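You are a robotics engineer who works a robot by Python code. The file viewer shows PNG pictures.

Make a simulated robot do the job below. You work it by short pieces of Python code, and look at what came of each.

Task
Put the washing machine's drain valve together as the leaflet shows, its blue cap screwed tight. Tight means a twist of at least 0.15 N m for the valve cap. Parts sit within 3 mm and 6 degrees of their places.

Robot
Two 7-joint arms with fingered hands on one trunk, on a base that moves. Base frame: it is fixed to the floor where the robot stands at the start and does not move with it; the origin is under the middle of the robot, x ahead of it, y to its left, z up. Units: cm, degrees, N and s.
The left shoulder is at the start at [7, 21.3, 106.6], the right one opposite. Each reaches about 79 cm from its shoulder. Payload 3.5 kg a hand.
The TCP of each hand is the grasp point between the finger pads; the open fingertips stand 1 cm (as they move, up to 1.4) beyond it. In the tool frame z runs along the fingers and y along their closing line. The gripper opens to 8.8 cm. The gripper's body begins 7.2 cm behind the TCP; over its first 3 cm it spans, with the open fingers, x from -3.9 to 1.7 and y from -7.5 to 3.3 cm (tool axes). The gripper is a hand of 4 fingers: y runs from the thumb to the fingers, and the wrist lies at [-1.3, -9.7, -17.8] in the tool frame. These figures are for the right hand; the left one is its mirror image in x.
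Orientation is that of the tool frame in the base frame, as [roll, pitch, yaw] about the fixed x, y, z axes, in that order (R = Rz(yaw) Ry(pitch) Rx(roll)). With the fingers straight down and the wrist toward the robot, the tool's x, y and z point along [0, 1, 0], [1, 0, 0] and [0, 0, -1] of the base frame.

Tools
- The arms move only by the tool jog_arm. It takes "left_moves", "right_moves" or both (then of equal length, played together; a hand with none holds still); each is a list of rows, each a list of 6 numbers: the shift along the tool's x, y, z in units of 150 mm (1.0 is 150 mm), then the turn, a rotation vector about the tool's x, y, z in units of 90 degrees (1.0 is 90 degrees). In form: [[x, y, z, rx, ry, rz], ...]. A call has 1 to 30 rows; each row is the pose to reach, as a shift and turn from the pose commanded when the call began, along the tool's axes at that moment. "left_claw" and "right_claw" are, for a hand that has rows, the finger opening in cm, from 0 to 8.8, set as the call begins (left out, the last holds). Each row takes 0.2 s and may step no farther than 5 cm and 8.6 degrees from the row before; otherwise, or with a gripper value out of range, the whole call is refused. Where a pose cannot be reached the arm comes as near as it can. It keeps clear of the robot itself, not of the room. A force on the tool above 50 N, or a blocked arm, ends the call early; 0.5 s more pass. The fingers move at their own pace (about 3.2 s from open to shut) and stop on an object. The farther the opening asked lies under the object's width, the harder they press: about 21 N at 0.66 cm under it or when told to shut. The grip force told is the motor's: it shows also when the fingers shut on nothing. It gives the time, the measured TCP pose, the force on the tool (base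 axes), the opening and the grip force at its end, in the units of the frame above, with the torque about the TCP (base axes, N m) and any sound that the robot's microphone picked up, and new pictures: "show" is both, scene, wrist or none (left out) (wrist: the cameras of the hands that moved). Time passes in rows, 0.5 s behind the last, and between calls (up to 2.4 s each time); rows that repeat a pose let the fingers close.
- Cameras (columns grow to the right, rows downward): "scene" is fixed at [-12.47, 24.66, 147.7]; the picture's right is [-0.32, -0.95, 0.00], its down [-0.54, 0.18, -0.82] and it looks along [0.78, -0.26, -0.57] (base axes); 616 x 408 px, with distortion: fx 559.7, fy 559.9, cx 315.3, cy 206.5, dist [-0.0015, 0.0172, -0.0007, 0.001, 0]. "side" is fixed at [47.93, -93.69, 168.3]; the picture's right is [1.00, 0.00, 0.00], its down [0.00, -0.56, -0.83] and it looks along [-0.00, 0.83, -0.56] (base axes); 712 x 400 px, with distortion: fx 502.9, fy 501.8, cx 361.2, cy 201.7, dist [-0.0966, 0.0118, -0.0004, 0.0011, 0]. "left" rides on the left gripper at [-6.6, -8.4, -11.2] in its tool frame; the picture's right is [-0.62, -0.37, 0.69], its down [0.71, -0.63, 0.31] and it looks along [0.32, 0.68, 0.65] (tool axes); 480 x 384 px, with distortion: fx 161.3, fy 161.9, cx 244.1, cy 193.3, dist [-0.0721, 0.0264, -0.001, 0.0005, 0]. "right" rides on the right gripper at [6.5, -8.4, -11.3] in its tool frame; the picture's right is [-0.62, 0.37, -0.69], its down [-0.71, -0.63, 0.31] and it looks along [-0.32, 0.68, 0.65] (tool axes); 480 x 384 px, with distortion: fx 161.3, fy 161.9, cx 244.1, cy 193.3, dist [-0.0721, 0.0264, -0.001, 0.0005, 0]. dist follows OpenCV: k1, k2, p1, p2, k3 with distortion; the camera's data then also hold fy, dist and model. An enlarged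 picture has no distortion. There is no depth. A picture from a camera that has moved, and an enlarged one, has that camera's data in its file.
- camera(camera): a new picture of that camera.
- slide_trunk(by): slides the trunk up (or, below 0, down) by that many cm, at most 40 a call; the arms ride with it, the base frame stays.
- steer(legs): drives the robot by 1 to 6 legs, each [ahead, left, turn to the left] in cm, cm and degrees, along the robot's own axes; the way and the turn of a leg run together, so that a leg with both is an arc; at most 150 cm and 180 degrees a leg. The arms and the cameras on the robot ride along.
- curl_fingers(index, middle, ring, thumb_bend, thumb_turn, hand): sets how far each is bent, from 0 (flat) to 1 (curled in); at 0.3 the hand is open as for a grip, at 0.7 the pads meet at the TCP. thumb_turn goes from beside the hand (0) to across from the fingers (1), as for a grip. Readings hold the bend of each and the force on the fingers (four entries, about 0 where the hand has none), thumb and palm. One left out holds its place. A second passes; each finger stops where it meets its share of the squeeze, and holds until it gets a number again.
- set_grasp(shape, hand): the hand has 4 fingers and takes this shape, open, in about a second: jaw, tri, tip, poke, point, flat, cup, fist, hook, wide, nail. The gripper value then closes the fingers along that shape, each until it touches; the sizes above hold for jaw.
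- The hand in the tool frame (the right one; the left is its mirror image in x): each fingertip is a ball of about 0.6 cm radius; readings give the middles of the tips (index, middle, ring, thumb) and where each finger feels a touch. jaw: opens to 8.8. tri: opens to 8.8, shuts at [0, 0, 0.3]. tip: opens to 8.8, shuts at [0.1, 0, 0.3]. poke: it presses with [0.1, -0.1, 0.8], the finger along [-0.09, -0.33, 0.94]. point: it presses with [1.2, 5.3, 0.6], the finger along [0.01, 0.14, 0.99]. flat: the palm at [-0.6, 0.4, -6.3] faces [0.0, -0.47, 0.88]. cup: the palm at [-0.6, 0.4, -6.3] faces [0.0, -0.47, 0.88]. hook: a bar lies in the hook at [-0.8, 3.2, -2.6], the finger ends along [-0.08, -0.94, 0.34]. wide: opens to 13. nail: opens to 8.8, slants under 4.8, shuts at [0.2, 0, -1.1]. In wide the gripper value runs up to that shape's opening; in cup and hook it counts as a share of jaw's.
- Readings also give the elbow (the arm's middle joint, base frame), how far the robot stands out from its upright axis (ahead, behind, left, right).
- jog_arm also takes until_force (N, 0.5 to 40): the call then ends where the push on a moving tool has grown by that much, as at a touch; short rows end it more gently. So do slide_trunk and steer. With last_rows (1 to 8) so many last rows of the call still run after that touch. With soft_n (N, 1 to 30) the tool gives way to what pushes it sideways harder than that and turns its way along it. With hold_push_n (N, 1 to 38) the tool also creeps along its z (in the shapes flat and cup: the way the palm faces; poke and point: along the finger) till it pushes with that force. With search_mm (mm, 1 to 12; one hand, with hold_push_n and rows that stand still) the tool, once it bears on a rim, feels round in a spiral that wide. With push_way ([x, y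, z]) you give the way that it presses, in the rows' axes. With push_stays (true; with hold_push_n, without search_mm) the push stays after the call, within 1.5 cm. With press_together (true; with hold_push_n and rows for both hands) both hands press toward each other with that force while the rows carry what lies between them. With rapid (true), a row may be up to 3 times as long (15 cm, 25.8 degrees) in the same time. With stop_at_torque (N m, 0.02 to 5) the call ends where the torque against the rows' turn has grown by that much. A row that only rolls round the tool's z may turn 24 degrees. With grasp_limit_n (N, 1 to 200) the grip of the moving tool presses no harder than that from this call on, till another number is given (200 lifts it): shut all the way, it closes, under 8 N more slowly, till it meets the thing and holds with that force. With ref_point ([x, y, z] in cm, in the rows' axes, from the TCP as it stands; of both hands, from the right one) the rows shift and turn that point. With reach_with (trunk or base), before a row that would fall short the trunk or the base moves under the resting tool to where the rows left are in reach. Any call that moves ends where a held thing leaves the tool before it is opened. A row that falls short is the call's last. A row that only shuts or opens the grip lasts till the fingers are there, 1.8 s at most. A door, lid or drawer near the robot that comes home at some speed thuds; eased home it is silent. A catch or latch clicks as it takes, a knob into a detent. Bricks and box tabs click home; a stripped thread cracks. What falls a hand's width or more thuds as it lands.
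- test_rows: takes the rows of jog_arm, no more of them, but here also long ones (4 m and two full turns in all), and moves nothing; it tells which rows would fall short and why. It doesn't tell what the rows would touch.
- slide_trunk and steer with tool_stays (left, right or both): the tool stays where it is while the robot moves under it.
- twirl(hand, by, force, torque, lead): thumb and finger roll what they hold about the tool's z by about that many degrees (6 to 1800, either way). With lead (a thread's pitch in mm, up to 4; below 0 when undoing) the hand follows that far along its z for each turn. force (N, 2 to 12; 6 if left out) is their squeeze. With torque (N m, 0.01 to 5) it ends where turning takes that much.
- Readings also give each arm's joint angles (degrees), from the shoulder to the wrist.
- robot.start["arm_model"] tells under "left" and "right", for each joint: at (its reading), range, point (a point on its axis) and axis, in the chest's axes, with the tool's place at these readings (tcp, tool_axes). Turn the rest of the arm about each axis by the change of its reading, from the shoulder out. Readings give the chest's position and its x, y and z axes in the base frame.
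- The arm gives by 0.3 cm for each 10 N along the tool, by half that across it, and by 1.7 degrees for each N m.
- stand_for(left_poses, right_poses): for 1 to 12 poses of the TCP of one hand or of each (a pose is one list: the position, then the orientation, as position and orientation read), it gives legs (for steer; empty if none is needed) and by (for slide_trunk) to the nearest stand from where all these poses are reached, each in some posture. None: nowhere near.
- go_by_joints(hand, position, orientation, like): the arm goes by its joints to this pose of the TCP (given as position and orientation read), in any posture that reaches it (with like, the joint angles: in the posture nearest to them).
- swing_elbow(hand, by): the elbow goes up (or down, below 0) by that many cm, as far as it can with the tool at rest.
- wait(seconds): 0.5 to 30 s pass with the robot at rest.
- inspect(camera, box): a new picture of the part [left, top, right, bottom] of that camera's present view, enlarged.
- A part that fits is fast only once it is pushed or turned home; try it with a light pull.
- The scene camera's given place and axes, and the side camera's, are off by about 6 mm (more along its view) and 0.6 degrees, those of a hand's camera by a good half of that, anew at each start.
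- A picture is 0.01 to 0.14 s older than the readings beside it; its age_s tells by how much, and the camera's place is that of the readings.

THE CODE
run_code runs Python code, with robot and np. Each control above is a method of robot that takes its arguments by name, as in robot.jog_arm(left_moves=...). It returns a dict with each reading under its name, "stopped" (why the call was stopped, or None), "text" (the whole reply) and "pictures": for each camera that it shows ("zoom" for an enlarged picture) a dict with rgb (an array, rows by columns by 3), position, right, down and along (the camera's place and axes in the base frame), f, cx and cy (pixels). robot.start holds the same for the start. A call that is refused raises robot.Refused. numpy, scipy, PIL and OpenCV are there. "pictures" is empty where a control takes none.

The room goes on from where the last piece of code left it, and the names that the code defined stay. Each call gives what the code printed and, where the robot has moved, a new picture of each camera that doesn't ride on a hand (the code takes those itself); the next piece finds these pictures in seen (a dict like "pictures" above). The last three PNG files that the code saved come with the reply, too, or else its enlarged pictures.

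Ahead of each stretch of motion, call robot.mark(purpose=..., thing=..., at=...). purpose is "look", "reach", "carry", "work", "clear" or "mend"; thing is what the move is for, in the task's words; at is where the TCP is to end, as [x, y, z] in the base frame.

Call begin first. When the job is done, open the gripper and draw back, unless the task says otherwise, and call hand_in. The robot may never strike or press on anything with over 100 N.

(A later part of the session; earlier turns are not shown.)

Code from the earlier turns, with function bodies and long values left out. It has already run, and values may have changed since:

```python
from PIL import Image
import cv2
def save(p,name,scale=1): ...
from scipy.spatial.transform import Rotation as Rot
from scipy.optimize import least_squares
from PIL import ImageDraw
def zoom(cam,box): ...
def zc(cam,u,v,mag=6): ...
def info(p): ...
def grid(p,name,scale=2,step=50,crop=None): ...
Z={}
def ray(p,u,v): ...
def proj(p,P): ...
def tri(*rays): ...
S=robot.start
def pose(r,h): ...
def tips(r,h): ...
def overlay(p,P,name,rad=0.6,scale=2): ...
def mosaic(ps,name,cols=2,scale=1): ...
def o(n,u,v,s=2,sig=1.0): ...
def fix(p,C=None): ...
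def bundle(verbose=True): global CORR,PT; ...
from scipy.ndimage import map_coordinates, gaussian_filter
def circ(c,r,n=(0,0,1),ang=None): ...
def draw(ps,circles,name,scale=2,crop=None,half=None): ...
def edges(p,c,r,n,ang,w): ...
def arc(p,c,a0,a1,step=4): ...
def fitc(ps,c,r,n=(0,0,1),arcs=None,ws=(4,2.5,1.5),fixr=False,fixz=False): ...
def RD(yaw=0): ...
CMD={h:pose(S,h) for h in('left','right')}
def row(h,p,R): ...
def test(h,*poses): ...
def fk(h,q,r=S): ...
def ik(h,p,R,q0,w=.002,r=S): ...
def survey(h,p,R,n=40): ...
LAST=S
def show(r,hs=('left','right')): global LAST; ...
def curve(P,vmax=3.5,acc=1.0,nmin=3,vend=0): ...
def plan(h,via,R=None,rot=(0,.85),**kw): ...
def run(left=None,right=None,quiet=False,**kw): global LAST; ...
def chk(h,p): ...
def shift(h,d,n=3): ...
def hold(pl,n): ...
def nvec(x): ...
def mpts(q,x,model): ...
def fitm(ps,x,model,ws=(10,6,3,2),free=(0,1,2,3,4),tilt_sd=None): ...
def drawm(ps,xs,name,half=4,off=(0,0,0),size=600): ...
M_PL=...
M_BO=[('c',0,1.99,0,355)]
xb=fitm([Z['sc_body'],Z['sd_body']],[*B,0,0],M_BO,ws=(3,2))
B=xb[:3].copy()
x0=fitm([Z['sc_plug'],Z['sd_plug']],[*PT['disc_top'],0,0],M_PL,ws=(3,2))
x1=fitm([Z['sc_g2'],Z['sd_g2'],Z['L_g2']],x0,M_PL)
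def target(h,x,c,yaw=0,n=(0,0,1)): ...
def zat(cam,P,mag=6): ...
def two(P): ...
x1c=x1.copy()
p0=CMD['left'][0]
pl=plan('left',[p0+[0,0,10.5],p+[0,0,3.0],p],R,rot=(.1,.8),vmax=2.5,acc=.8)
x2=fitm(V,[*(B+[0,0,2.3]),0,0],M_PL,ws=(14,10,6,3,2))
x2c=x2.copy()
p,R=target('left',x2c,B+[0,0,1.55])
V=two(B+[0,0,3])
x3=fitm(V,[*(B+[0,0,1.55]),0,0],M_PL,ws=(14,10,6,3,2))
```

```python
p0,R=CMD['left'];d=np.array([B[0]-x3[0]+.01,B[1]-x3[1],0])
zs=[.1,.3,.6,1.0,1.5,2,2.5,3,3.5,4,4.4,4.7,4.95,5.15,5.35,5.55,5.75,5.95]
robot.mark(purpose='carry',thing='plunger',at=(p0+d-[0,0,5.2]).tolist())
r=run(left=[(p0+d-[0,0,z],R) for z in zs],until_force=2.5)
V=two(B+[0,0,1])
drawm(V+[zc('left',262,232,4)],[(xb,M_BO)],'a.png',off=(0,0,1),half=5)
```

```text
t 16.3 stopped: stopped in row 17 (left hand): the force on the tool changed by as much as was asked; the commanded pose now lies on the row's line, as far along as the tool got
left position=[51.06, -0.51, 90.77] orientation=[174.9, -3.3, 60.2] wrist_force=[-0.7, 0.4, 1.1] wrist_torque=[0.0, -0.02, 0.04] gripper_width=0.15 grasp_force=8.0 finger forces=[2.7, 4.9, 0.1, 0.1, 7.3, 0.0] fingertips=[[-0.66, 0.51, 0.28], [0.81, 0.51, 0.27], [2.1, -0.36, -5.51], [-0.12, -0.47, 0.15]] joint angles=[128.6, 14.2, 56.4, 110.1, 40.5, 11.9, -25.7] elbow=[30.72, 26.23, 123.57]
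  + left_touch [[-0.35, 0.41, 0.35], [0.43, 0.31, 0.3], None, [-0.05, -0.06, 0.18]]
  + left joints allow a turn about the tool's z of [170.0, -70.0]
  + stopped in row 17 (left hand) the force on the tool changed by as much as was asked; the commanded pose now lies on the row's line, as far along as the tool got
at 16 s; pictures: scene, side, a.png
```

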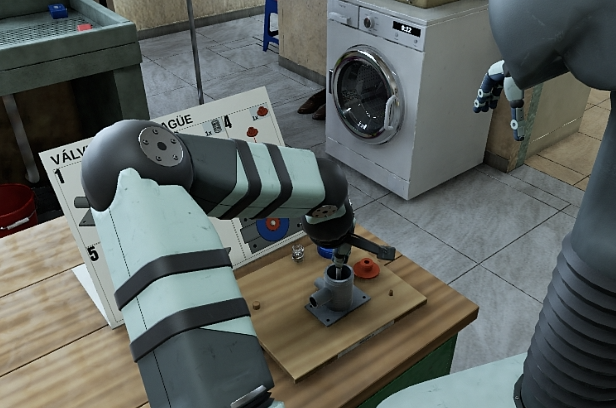

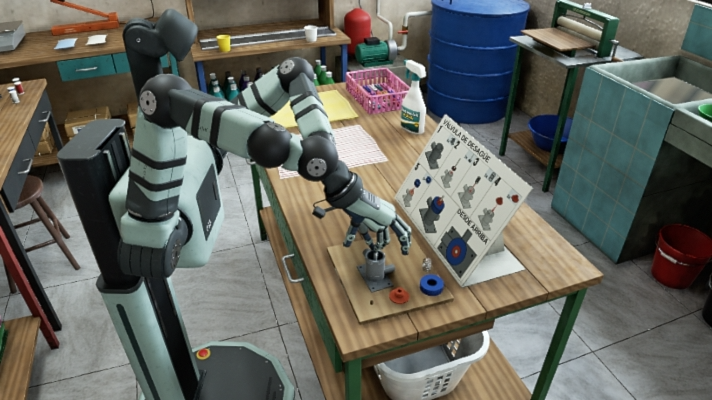

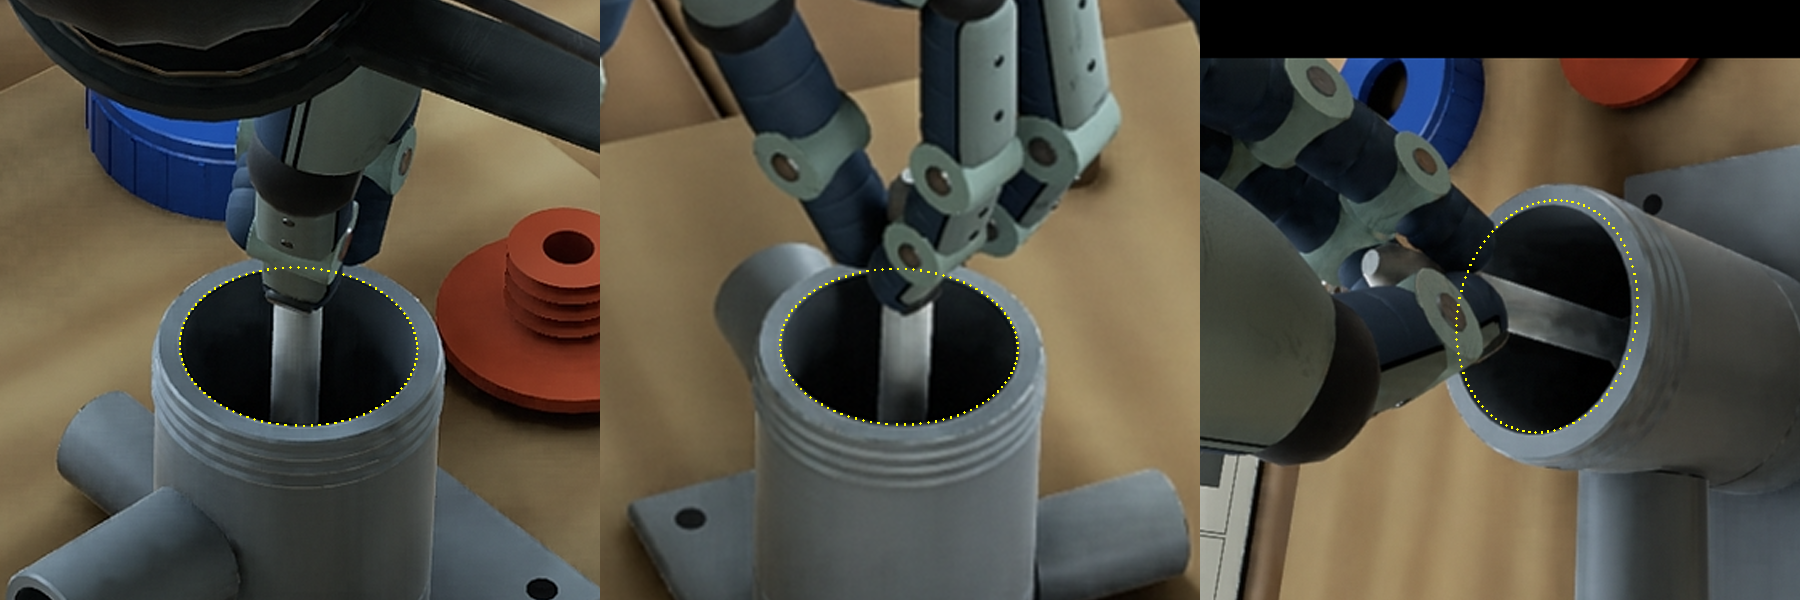

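```python
def T2(*ob): return tri(*[ray(fix(p),u,v) for p,u,v,s in ob])
PE,e=T2(o('sc_body',339,533),o('L0',490,382,1.5));print('port end',PE,e,PE-B)
U=np.array([*(PE-B)[:2],0]);print(np.linalg.norm(U));U/=np.linalg.norm(U);Vv=np.array([U[1],-U[0],0]);print(U,Vv)
def RH(a,yaw=0):
    a=np.radians(a);z=-U*np.cos(a)-np.array([0,0,1])*np.sin(a)
    return Rot.from_euler('z',yaw,degrees=True)*Rot.from_matrix(np.stack([np.cross(Vv,z),Vv,z],1))
for a in(15,25):
    H=PE-U*1.0;print(a,H,RH(a).as_euler('xyz',degrees=True),'cam',H+RH(a).apply([-6.6,-8.4,-11.2])-B);survey('left',H,RH(a),30)
    W=H+RH(a).apply([0,0,-5])+[0,0,1];print('wait',W);survey('left',W,RH(a),30)
    p0=CMD['left'][0]
    pl=plan('left',[p0+[0,0,5.5],W+[0,2,8],W],RH(a),rot=(.15,1),nmin=22);print(chk('left',pl))
print(LAST['robot x, y, heading'],LAST['chest position'])
```

```text
port end [49.01  4.53 85.05] [0.01, 0.01] [-2.14  5.14 -3.17]
5.568299536010244
[-0.38  0.92  0.  ] [0.92 0.38 0.  ]
15 [49.39  3.61 85.05] [180.    75.   112.55] cam [-13.     9.41   6.11]
   [ 20.  43. 128. 124. -10.  35. -59.] [17. 40. 85.] 19
   [ 37.  49. 107. 123. -22.  36. -53.] [20. 42. 90.] 21
   [ 50.  51.  90. 123. -30.  37. -48.] [23. 42. 93.] 21
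   [ 67.  49.  68. 123. -40.  39. -43.] [26. 42. 97.] 21
   [ 88.  38.  38. 122. -57.  43. -34.] [ 31.  38. 104.] 22
   [101.  18.  12. 120. -78.  51. -24.] [ 35.  30. 109.] 6
   [108. -23.  10. 120.  79.  94. 156.] [ 33.   9. 112.] 0
wait [47.54  8.07 87.34]
   [   6.  -23. -147.  128.   81.   43.  -74.] [12. 11. 79.] 0
   [  8.  48. 147. 131.   2.  33. -53.] [12. 42. 86.] 0
   [ 32.  60. 115. 131. -17.  34. -47.] [17. 46. 93.] 13
   [ 48.  62.  94. 131. -25.  34. -45.] [19. 46. 96.] 13
   [ 81.  57.  52. 130. -43.  36. -40.] [ 24.  45. 102.] 14
   [102.  39.  19. 129. -67.  40. -33.] [ 30.  39. 109.] 15
   [106.  24.   4. 128. -84.  44. -30.] [ 34.  33. 111.] 0
   [115. -23.   1. 130.  58. 101. 144.] [ 33.  10. 115.] 0
every row is in reach
left fingertips at the last pose, as now bent (base frame): [[48.2, 7.7, 87.9], [48.0, 8.1, 86.5], [44.9, 13.2, 86.7], [47.2, 7.5, 87.4]]
25 [49.39  3.61 85.05] [-180.     65.    112.55] cam [-12.33   7.8    7.55]
   [ 14.  33. 147. 126.  13.  48. -62.] [15. 36. 82.] 0
   [ 30.  45. 125. 126.   0.  47. -52.] [19. 41. 88.] 18
   [ 43.  50. 108. 126.  -7.  47. -46.] [22. 42. 92.] 18
   [ 56.  51.  92. 126. -13.  48. -41.] [24. 43. 95.] 18
   [ 69.  51.  76. 126. -19.  48. -36.] [26. 42. 99.] 18
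   [ 85.  47.  56. 126. -27.  49. -30.] [ 29.  41. 103.] 18
   [110.  23.  19. 125. -49.  54. -11.] [ 34.  32. 113.] 19
   [115. -23. -20. 123. -78.  67.  19.] [ 33.  11. 116.] 0
wait [47.65  7.79 88.16]
   [ 19.  49. 147. 134.  20.  46. -41.] [16. 43. 88.] 0
   [ 31.  57. 130. 134.  10.  45. -38.] [18. 45. 92.] 10
   [ 55.  63. 100. 134.  -3.  45. -34.] [20. 46. 98.] 10
   [ 83.  61.  66. 134. -15.  45. -29.] [ 23.  46. 103.] 10
   [109.  47.  30. 134. -35.  47. -23.] [ 28.  42. 111.] 10
   [118.  33.  13. 133. -51.  48. -18.] [ 30.  37. 116.] 11
   [119.   1. -13. 132. -84.  54.  -9.] [ 34.  22. 118.] 0
every row is in reach
left fingertips at the last pose, as now bent (base frame): [[48.3, 7.3, 88.6], [48.1, 7.9, 87.3], [45.0, 12.9, 88.6], [47.3, 7.3, 88.1]]
[-0.19, -0.01, -0.2] [0.35, -0.08, 106.72]
at 16 s; pictures: scene, side
```

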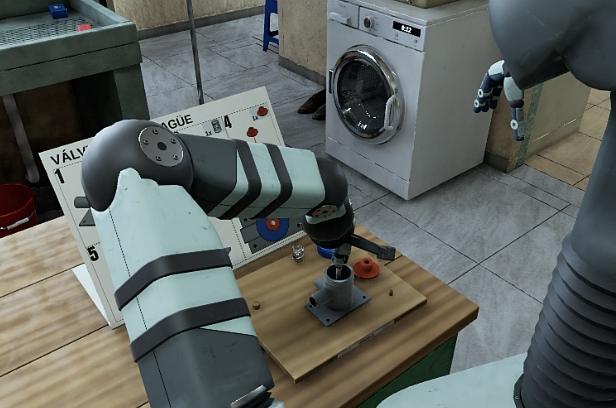

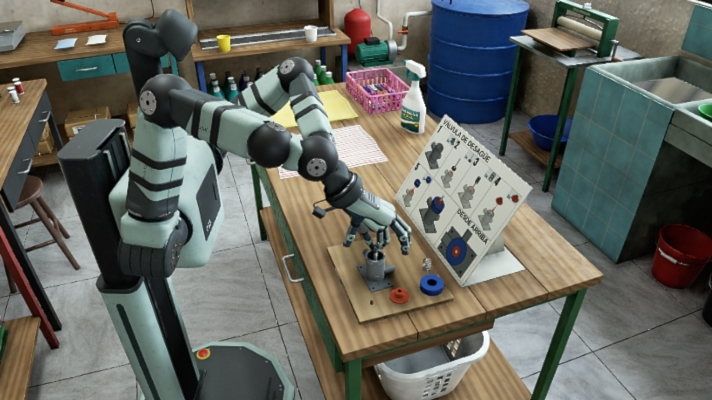

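```python
RHL=RH(18);H=PE-U*1.1;W=H+RHL.apply([0,0,-5])+[0,0,1]
p0,R0=CMD['left']
pl=[(p0,R0)]*3+plan('left',[p0+[0,0,6],W+[0,1,8],W],RHL,rot=(.18,1),nmin=18)
print(len(pl),max(np.degrees((a[1].inv()*b[1]).magnitude()) for a,b in zip(pl,pl[1:])));print(np.array([p for p,_ in pl])[:12]);print(chk('left',pl))
robot.mark(purpose='clear',thing='plunger',at=W.tolist())
r=run(left=pl,left_claw=4.5)
V=two(B+[0,0,1])
M_ST=[('y',4.2,6.8,.4),('c',7.33,.2,90,270)]
xs=fitm(V,[B[0],B[1],84.58,0,0],M_ST,free=(0,1,2),ws=(5,3,2))
drawm(V,[(xb,M_BO),(xs,M_ST)],'a.png',off=(0,0,1),half=4)
```

```text
21 8.879711145216836
[[51.06 -0.51 90.77]
 [51.06 -0.51 90.77]
 [51.06 -0.51 90.77]
 [51.06 -0.51 90.94]
 [51.05 -0.49 91.44]
 [51.03 -0.43 92.21]
 [50.97 -0.26 93.2 ]
 [50.82  0.15 94.34]
 [50.53  0.95 95.4 ]
 [50.07  2.19 96.08]
 [49.53  3.65 96.23]
 [48.98  5.14 95.97]]
every row is in reach
left fingertips at the last pose, as now bent (base frame): [[48.3, 7.5, 88.1], [48.1, 7.9, 86.7], [45.0, 13.1, 87.3], [47.2, 7.4, 87.6]]
Traceback (most recent call last):
  File "code20", line 6, in <module>
    r=run(left=pl,left_claw=4.5)
  File "code12", line 30, in run
    r=robot.jog_arm(**a,**kw)
Refused: row 11 steps farther than a row can; nothing moved
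at 16 s; pictures: scene, side
```

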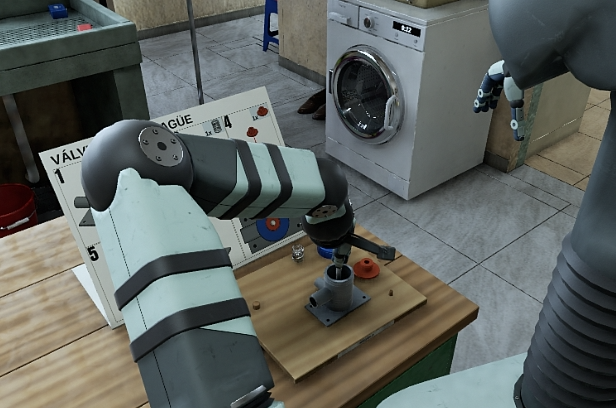

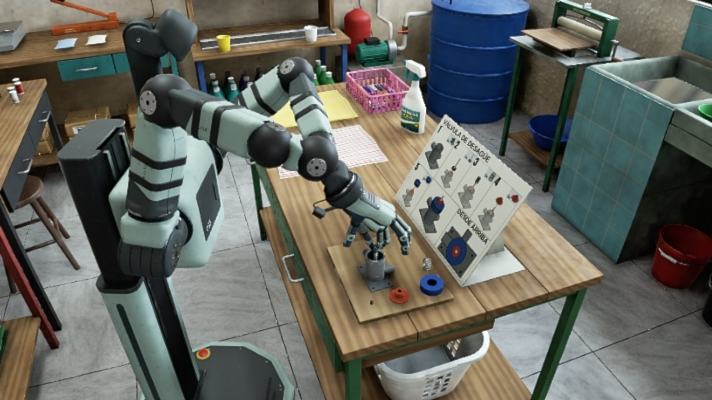

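```python
pl=[(p0,R0)]*3+plan('left',[p0+[0,0,6],W+[0,1,8],W],RHL,rot=(.18,1),nmin=20)
robot.mark(purpose='clear',thing='plunger',at=W.tolist())
r=run(left=pl,left_claw=4.5)
V=two(B+[0,0,1])
M_ST=[('y',4.2,6.8,.4),('c',7.33,.2,90,270)]
xs=fitm(V,[B[0],B[1],84.58,0,0],M_ST,free=(0,1,2),ws=(5,3,2))
drawm(V,[(xb,M_BO),(xs,M_ST)],'a.png',off=(0,0,1),half=4)
M_SP=[('c',0,1.03,100,260),('c',-2.62,1.03,-80,80)]
xsp=fitm([Z['sc_parts'],Z['sd_parts']],[*PT['spring_top'],0,0],M_SP,free=(0,1,2),ws=(2,1.5))
drawm([Z['sc_parts'],Z['sd_parts']],[(xsp,M_SP)],'b.png',off=(0,0,-1.3),half=2.2)
SP=xsp[:3].copy()
q0=np.array(r['right_joint angles'])
for z in(90,94):
    q1,e=ik('right',np.array([SP[0],SP[1],z]),RD(30),np.array([104,5,68,55,42,-3,-58.]));print(q1,e)
    for t in np.linspace(0,1,6): a,b,P=fk('right',q0+(q1-q0)*t);print(a,P[3],b.as_euler('xyz',degrees=True))
```

```text
t 22.7 stopped: None
left position=[47.62, 7.87, 87.51] orientation=[-179.7, 72.0, 112.8] wrist_force=[-0.5, -0.3, -0.3] wrist_torque=[-0.01, 0.02, 0.0] gripper_width=4.42 grasp_force=0.1 finger forces=[0.0, 0.1, 0.0, 0.1, 0.0, 0.1] fingertips=[[-0.69, 2.95, 0.39], [0.84, 2.88, 0.21], [2.07, -0.65, -4.66], [0.01, -2.84, 0.33]] joint angles=[84.4, 57.3, 51.5, 132.2, -39.4, 39.6, -38.5] elbow=[24.52, 44.76, 103.29]
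  + left joints allow a turn about the tool's z of [200.0, -10.0]
fit [51.25 -0.56 84.6 ] tilt [0. 0.] med 0.29 ['39/39', '39/39']
fit [64.47  2.4  83.84] tilt [0. 0.] med 0.34 ['41/54', '44/54']
[107.32   2.79  68.47  55.94  48.33  -8.56 -57.93] 0.0002083944677875617
[ 49.93 -24.77 111.95] [ 14.41 -15.28 134.65] [179.99   0.09  90.  ]
[ 57.39 -17.23 104.97] [ 20.69 -16.11 132.33] [-178.4     7.65  106.08]
[61.75 -8.15 99.15] [ 26.02 -16.88 128.82] [-179.8     9.91  118.47]
[63.75 -0.49 95.55] [ 30.27 -17.71 124.48] [176.96   8.92 124.32]
[64.64  3.25 93.23] [ 33.41 -18.7  119.59] [175.66   5.5  123.97]
[64.47  2.4  90.  ] [ 35.46 -19.96 114.38] [180.  -0. 120.]
[111.41   1.61  69.01  53.28  51.42 -12.86 -58.29] 0.0004701031792991285
[ 49.93 -24.77 111.95] [ 14.41 -15.28 134.65] [179.99   0.09  90.  ]
[ 57.44 -17.33 105.87] [ 20.31 -15.99 132.5 ] [-178.78    8.5   105.77]
[ 61.98  -8.27 101.01] [ 25.35 -16.63 129.33] [179.71  11.44 117.86]
[64.07 -0.65 98.28] [ 29.44 -17.33 125.43] [176.59  10.63 123.57]
[64.87  3.08 96.65] [ 32.58 -18.2  121.08] [175.5    6.71 123.4 ]
[64.47  2.4  94.  ] [ 34.8  -19.34 116.41] [180.   0. 120.]
at 23 s; pictures: scene, side, a.png, b.png
```

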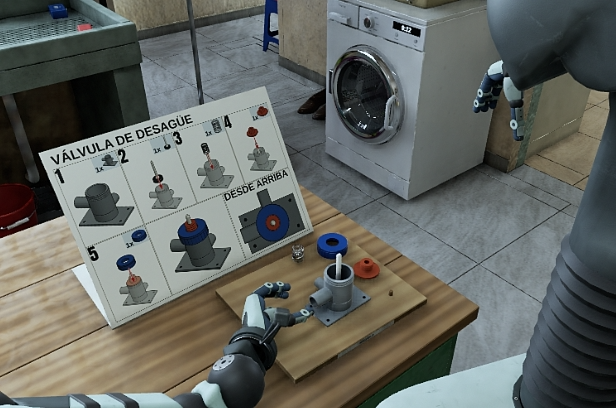

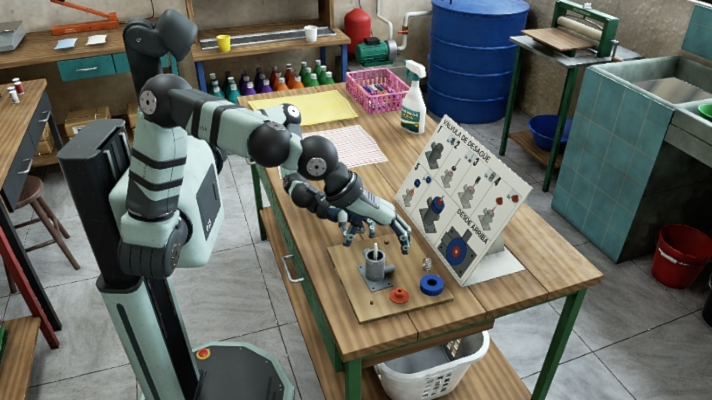

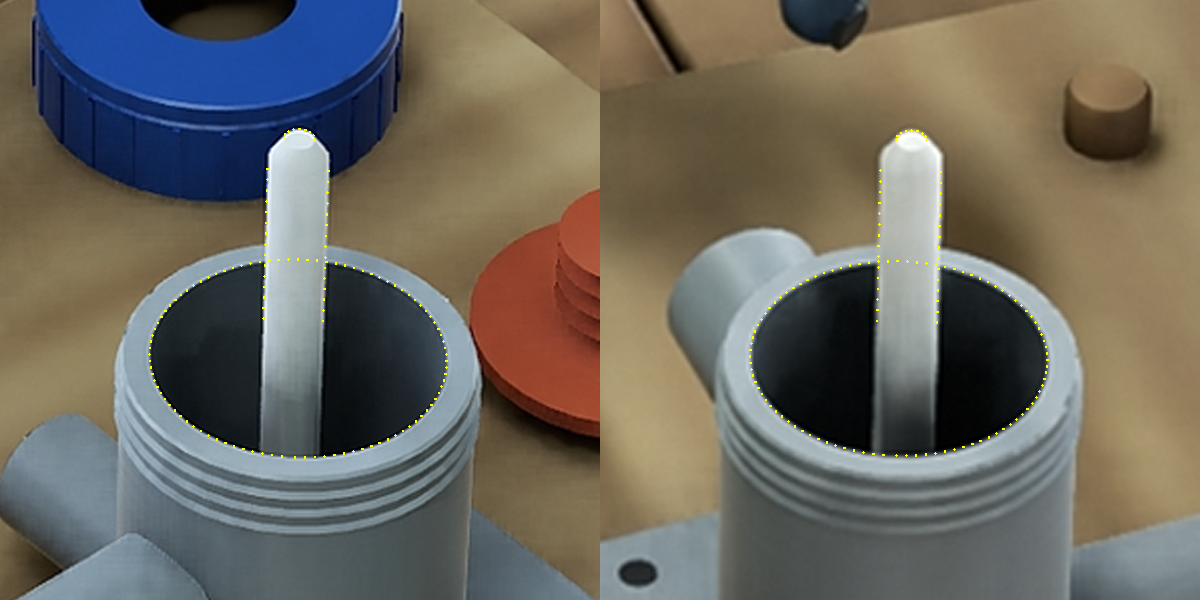

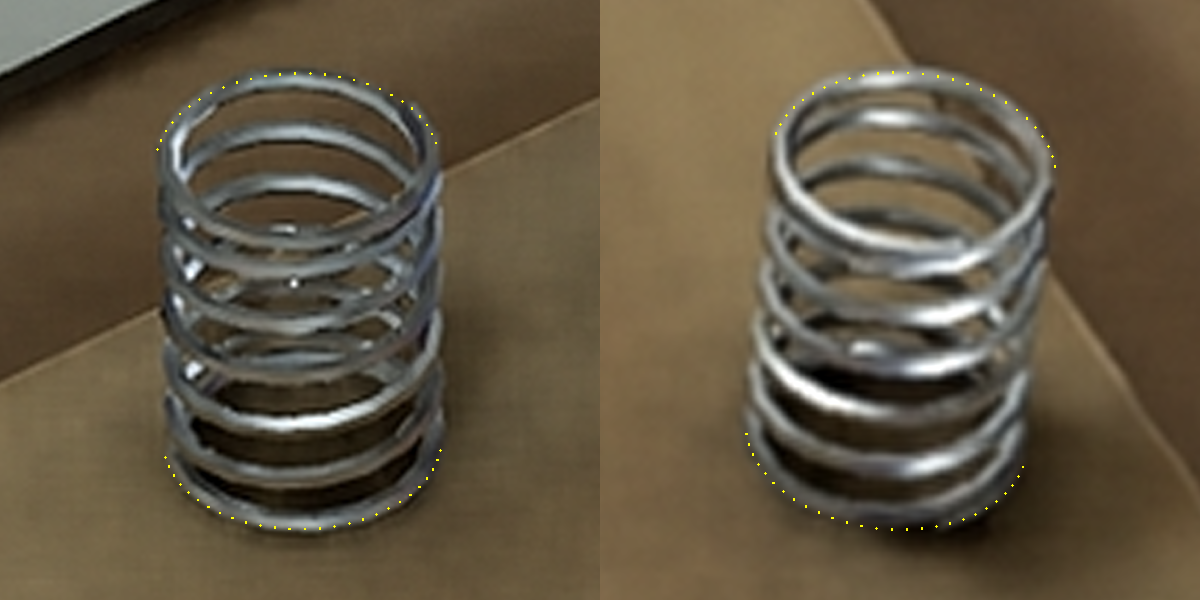

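```python
G=np.array([SP[0],SP[1],83.45])
robot.mark(purpose='reach',thing='spring',at=G.tolist())
r=robot.set_grasp(shape='tri',hand='right')
r=robot.go_by_joints(hand='right',position=[float(SP[0]),float(SP[1]),91.0],orientation=[180,0,120],like=[107,3,68,56,48,-9,-58]);show(r,['right'])
CMD['right']=pose(r,'right')
V=two([SP[0],SP[1],88.5])
overlay(fix(V[0]),tips(r,'right'),'a.png');overlay(fix(V[1]),tips(r,'right'),'b.png')
```

```text
t 27.4 stopped: None
right position=[64.53, 2.43, 91.07] orientation=[180.0, 0.1, 120.1] wrist_force=[-0.2, -0.3, 0.2] wrist_torque=[0.01, 0.03, 0.0] gripper_width=8.61 grasp_force=0.0 finger forces=[0.0, 0.0, 0.0, 0.1, 0.0, 0.0] fingertips=[[0.69, 4.86, 0.11], [-0.73, 4.99, 0.35], [-2.11, -0.64, -4.58], [-0.01, -5.0, 0.11]] joint angles=[109.5, 3.3, 67.6, 58.0, 48.2, -9.4, -55.9] elbow=[35.1, -20.39, 115.44]
at 27 s; pictures: scene, side, a.png, b.png
```

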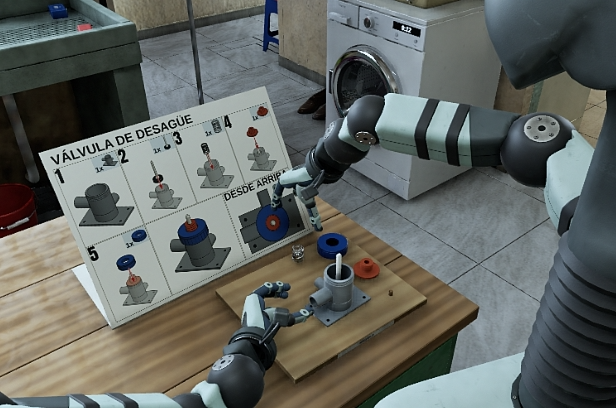

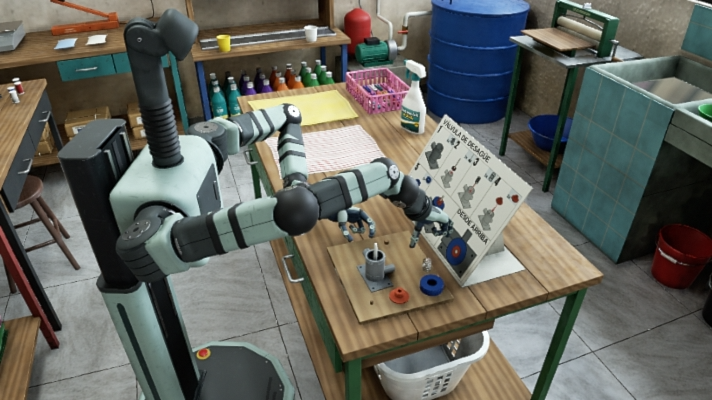

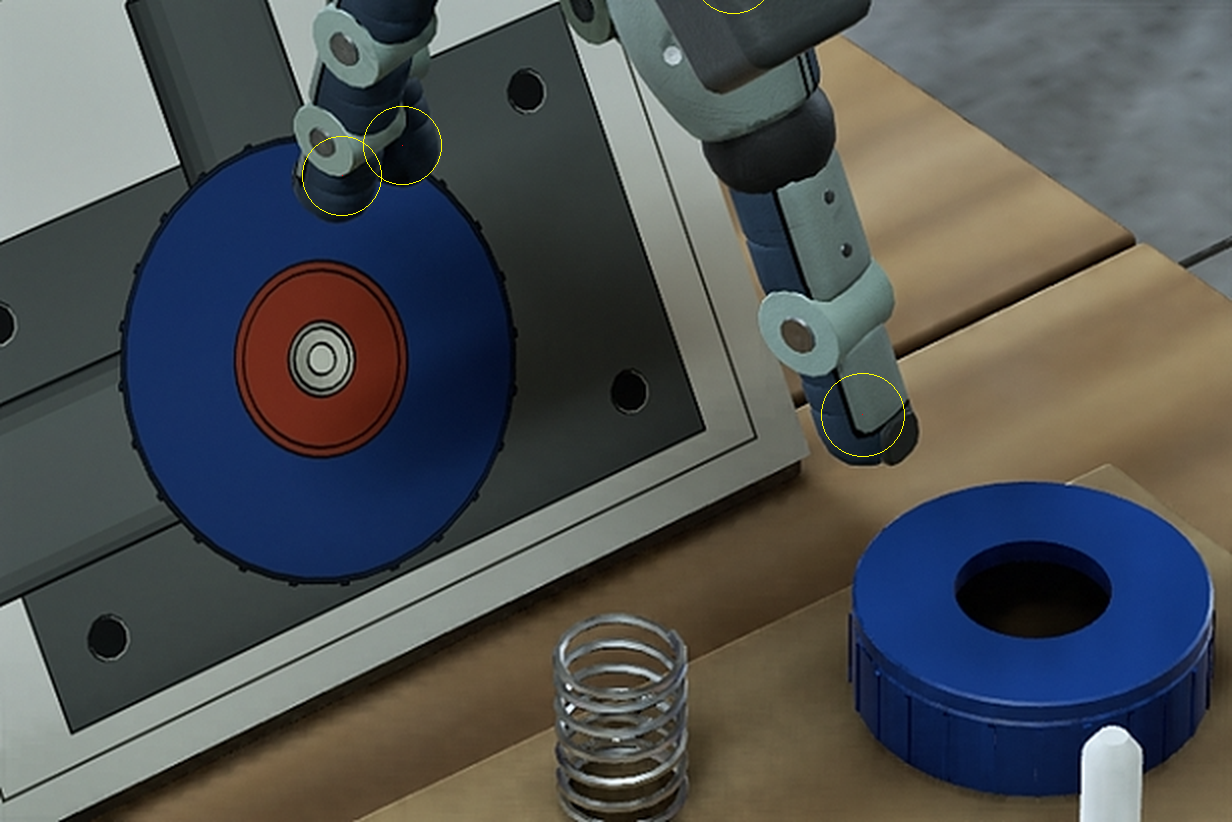

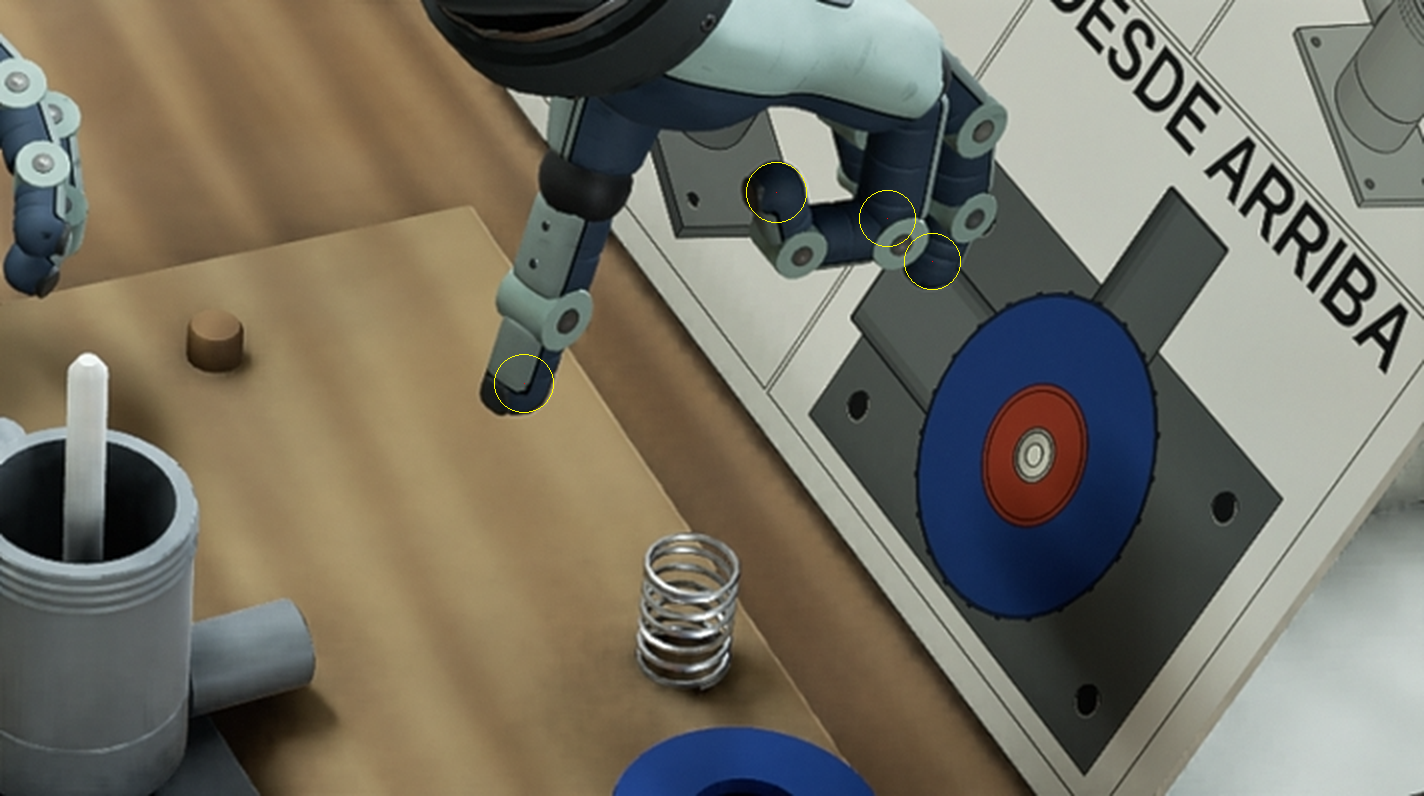

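```python
CMD['right']=(np.array([SP[0],SP[1],91.]),RD(30))
G=np.array([SP[0],SP[1],83.4])-RD(30).apply([0,.05,0])
robot.mark(purpose='reach',thing='spring',at=G.tolist())
r=run(right=plan('right',[G],nmin=9),right_claw=3.2)
V=two(SP)
overlay(fix(V[0]),tips(r,'right'),'a.png');overlay(fix(V[1]),tips(r,'right'),'b.png')
Zr=zc('right',225,232,4);overlay(fix(Zr),tips(r,'right'),'c.png');r_g3=r
```

```text
t 29.5 stopped: None
right position=[64.45, 2.33, 83.42] orientation=[-179.9, 0.1, 120.1] wrist_force=[-0.8, 0.0, 0.7] wrist_torque=[0.01, 0.03, 0.0] gripper_width=3.31 grasp_force=0.0 finger forces=[0.0, 0.1, 0.0, 0.0, 0.1, 0.1] fingertips=[[0.77, 2.16, 0.32], [-0.66, 2.26, 0.28], [-2.11, -0.64, -4.58], [0.06, -2.28, 0.21]] joint angles=[101.9, 3.6, 64.0, 59.6, 41.1, -3.5, -55.7] elbow=[36.01, -20.52, 111.44]
  + right joints allow a turn about the tool's z of [50.0, -50.0]
at 30 s; pictures: scene, side, a.png, b.png, c.png
```

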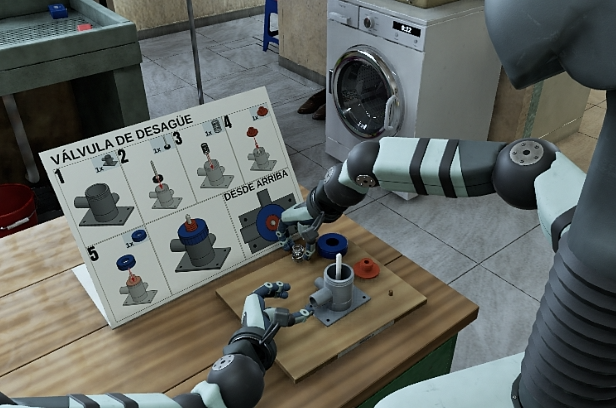

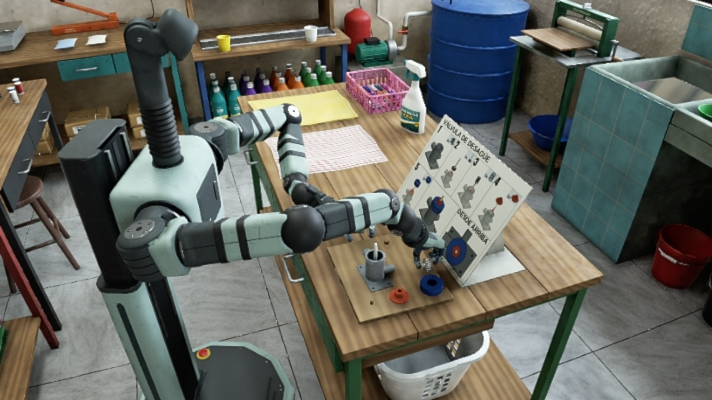

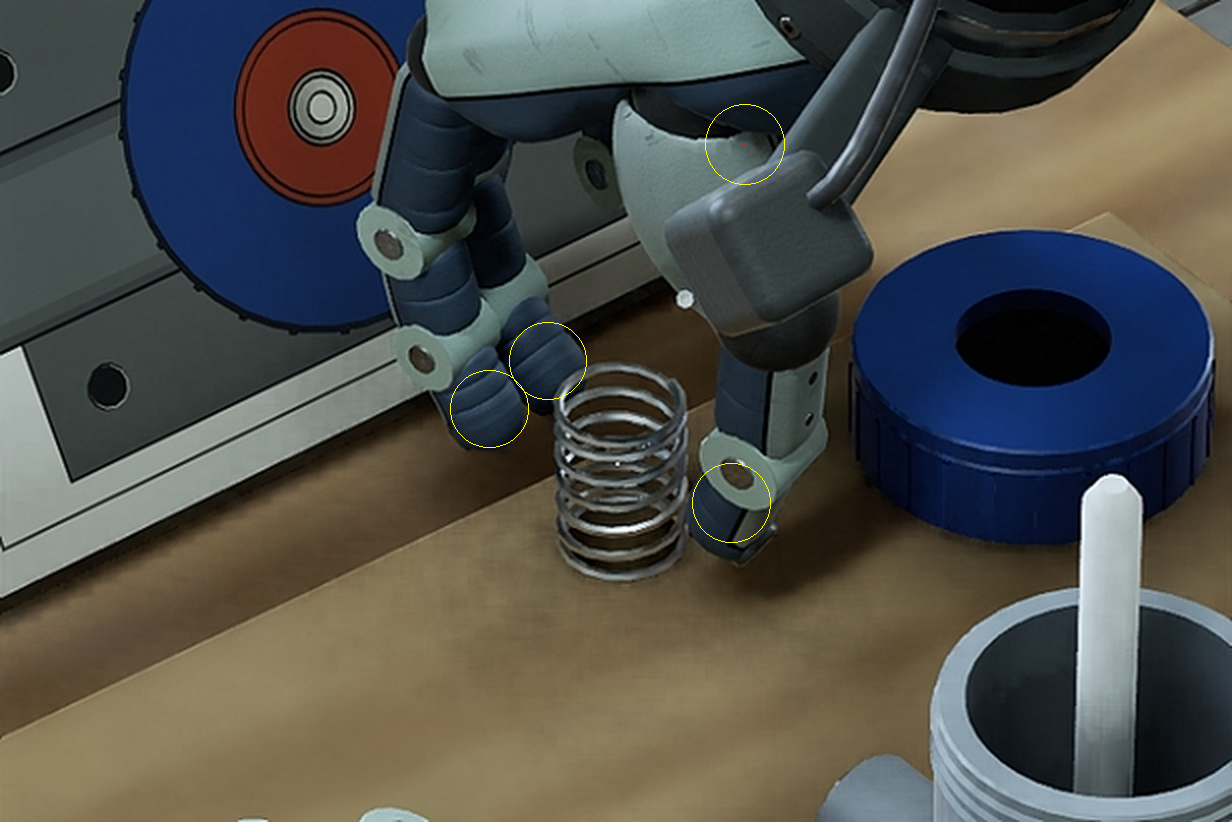

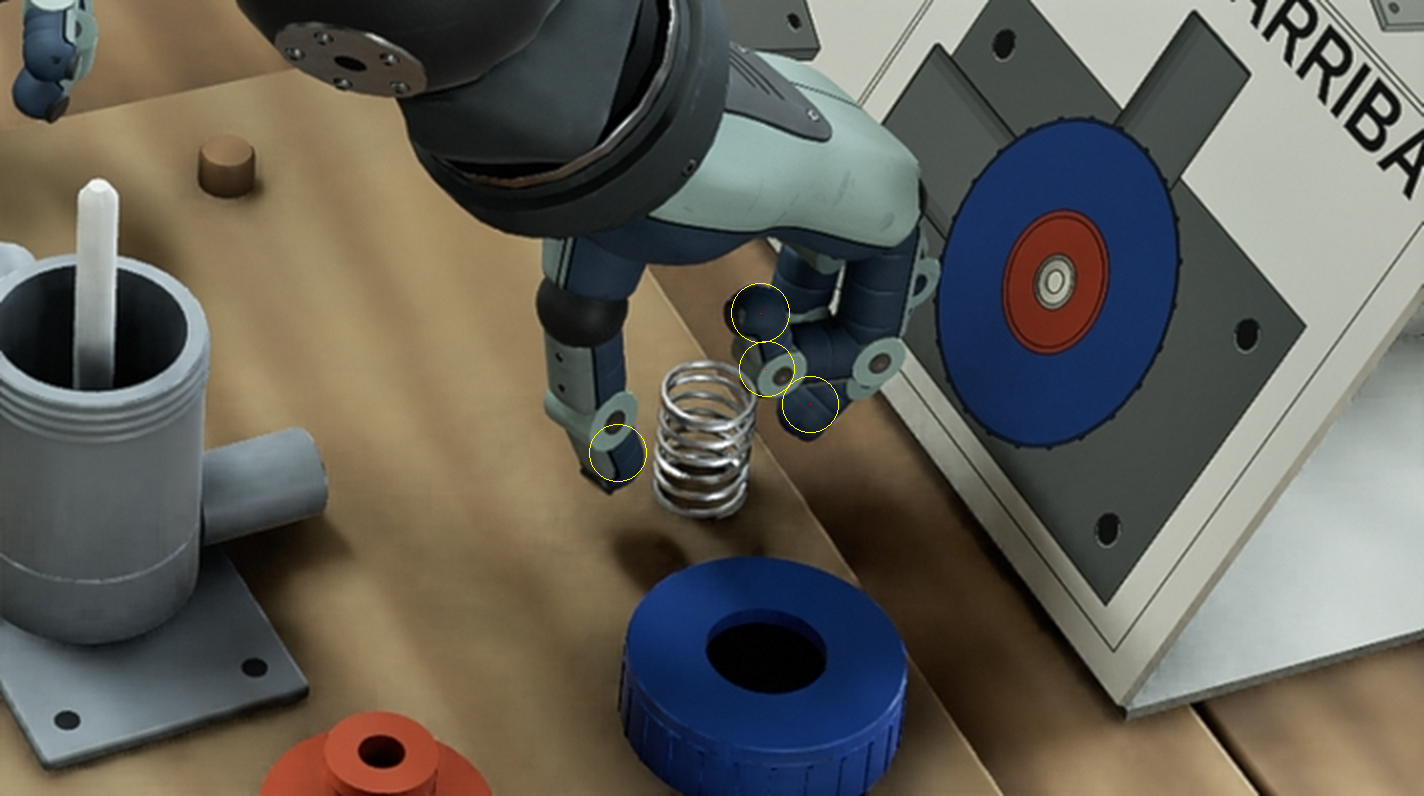

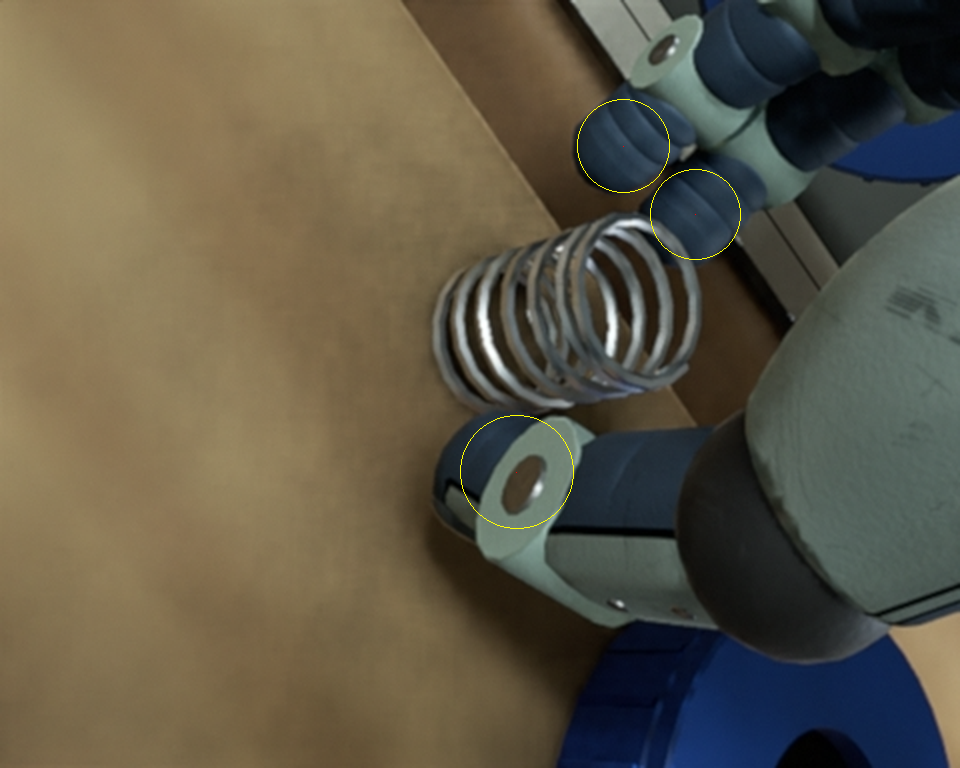

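```python
robot.mark(purpose='reach',thing='spring',at=G.tolist())
r=run(right=[CMD['right']]*2,right_claw=0,grasp_limit_n=5)
V=two(SP);Zr=zc('right',225,232,4)
M_SP2=[('c',-2.62,1.03,-85,85),('y',-2.5,-.1,1.03),('c',0,1.03,100,260)]
x=fitm(V,xsp,M_SP2,ws=(5,3,2))
drawm(V+[Zr],[(x,M_SP2)],'a.png',off=(0,0,-1),half=3)
```

```text
t 31.4 stopped: None
right position=[64.44, 2.35, 83.47] orientation=[-179.9, 0.1, 120.1] wrist_force=[0.2, -0.8, 0.1] wrist_torque=[0.01, -0.02, 0.06] gripper_width=1.54 grasp_force=3.8 finger forces=[0.8, 1.9, 0.0, 0.0, 2.7, 0.0] fingertips=[[0.73, 1.09, 0.27], [-0.69, 1.32, 0.27], [-2.13, -0.67, -5.11], [0.01, -1.55, 0.26]] joint angles=[101.9, 3.6, 64.0, 59.7, 41.1, -3.5, -55.7] elbow=[36.17, -20.57, 111.68]
  + left_mean force [0.13, 0.06, 0.04]
  + right_mean force [-0.01, 0.11, 0.2]
  + right_touch [[0.46, 0.76, 0.24], [-0.57, 0.93, 0.32], None, [-0.05, -1.06, 0.21]]
  + right joints allow a turn about the tool's z of [50.0, -50.0]
fit [64.39  2.12 83.74] tilt [  0.86 -10.19] med 0.77 ['46/83', '67/83']
at 31 s; pictures: scene, side, a.png
```

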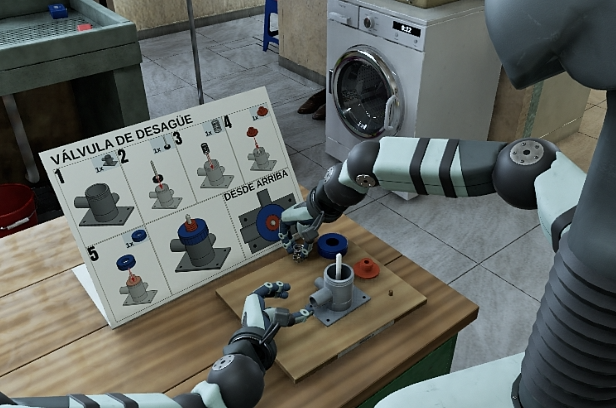

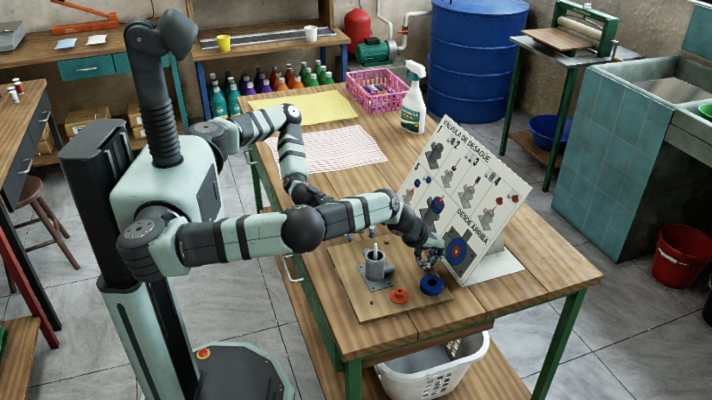

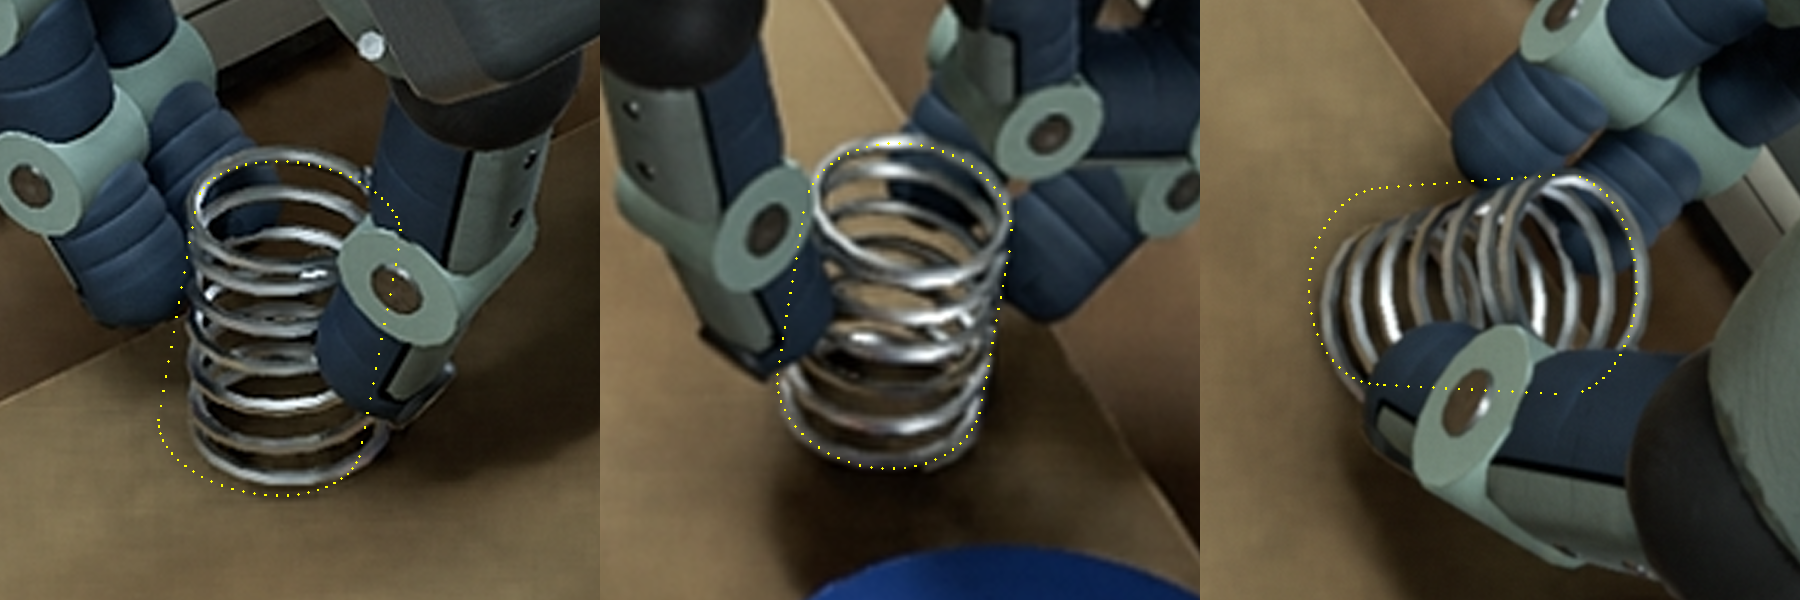

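```python
ST=xs[:3]+[0,0,7.33]
R=RD(42);p=np.array([ST[0],ST[1],95.0])-R.apply([-.04,-.09,0]);p0=CMD['right'][0]
pl=plan('right',[p0+[0,0,12],p+[0,0,3.5],p],R,rot=(.1,.85),vmax=2.8,acc=.8);print(len(pl),chk('right',pl))
robot.mark(purpose='carry',thing='spring',at=p.tolist())
r=run(right=pl)
V=two(ST+[0,0,1]);Zr=zc('right',215,232,4)
x=np.array([ST[0],ST[1],95.4,0,0])
drawm(V+[Zr],[(x,M_SP2),(xs,M_ST)],'a.png',off=(0,0,-2),half=3.5)
```

```text
14 every row is in reach
right fingertips at the last pose, as now bent (base frame): [[51.6, 0.8, 94.7], [52.7, -0.1, 94.7], [52.2, -2.4, 100.1], [50.2, -1.5, 94.8]]
t 34.7 stopped: None
right position=[51.23, -0.41, 94.92] orientation=[-179.8, -0.2, 131.8] wrist_force=[-0.3, -0.4, 0.2] wrist_torque=[-0.02, 0.05, 0.0] gripper_width=1.45 grasp_force=5.2 finger forces=[1.3, 3.0, 0.1, 0.0, 4.4, 0.0] fingertips=[[0.73, 1.09, 0.27], [-0.73, 1.28, 0.28], [-2.05, -0.43, -5.34], [0.01, -1.55, 0.26]] joint angles=[119.9, 24.5, 74.7, 101.6, 52.1, -3.0, -48.7] elbow=[31.77, -31.15, 120.06]
  + right_touch [[0.56, 0.76, 0.27], [-0.69, 0.93, 0.25], None, [-0.08, -0.98, 0.32]]
  + right joints allow a turn about the tool's z of [80.0, -140.0]
at 35 s; pictures: scene, side, a.png
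```

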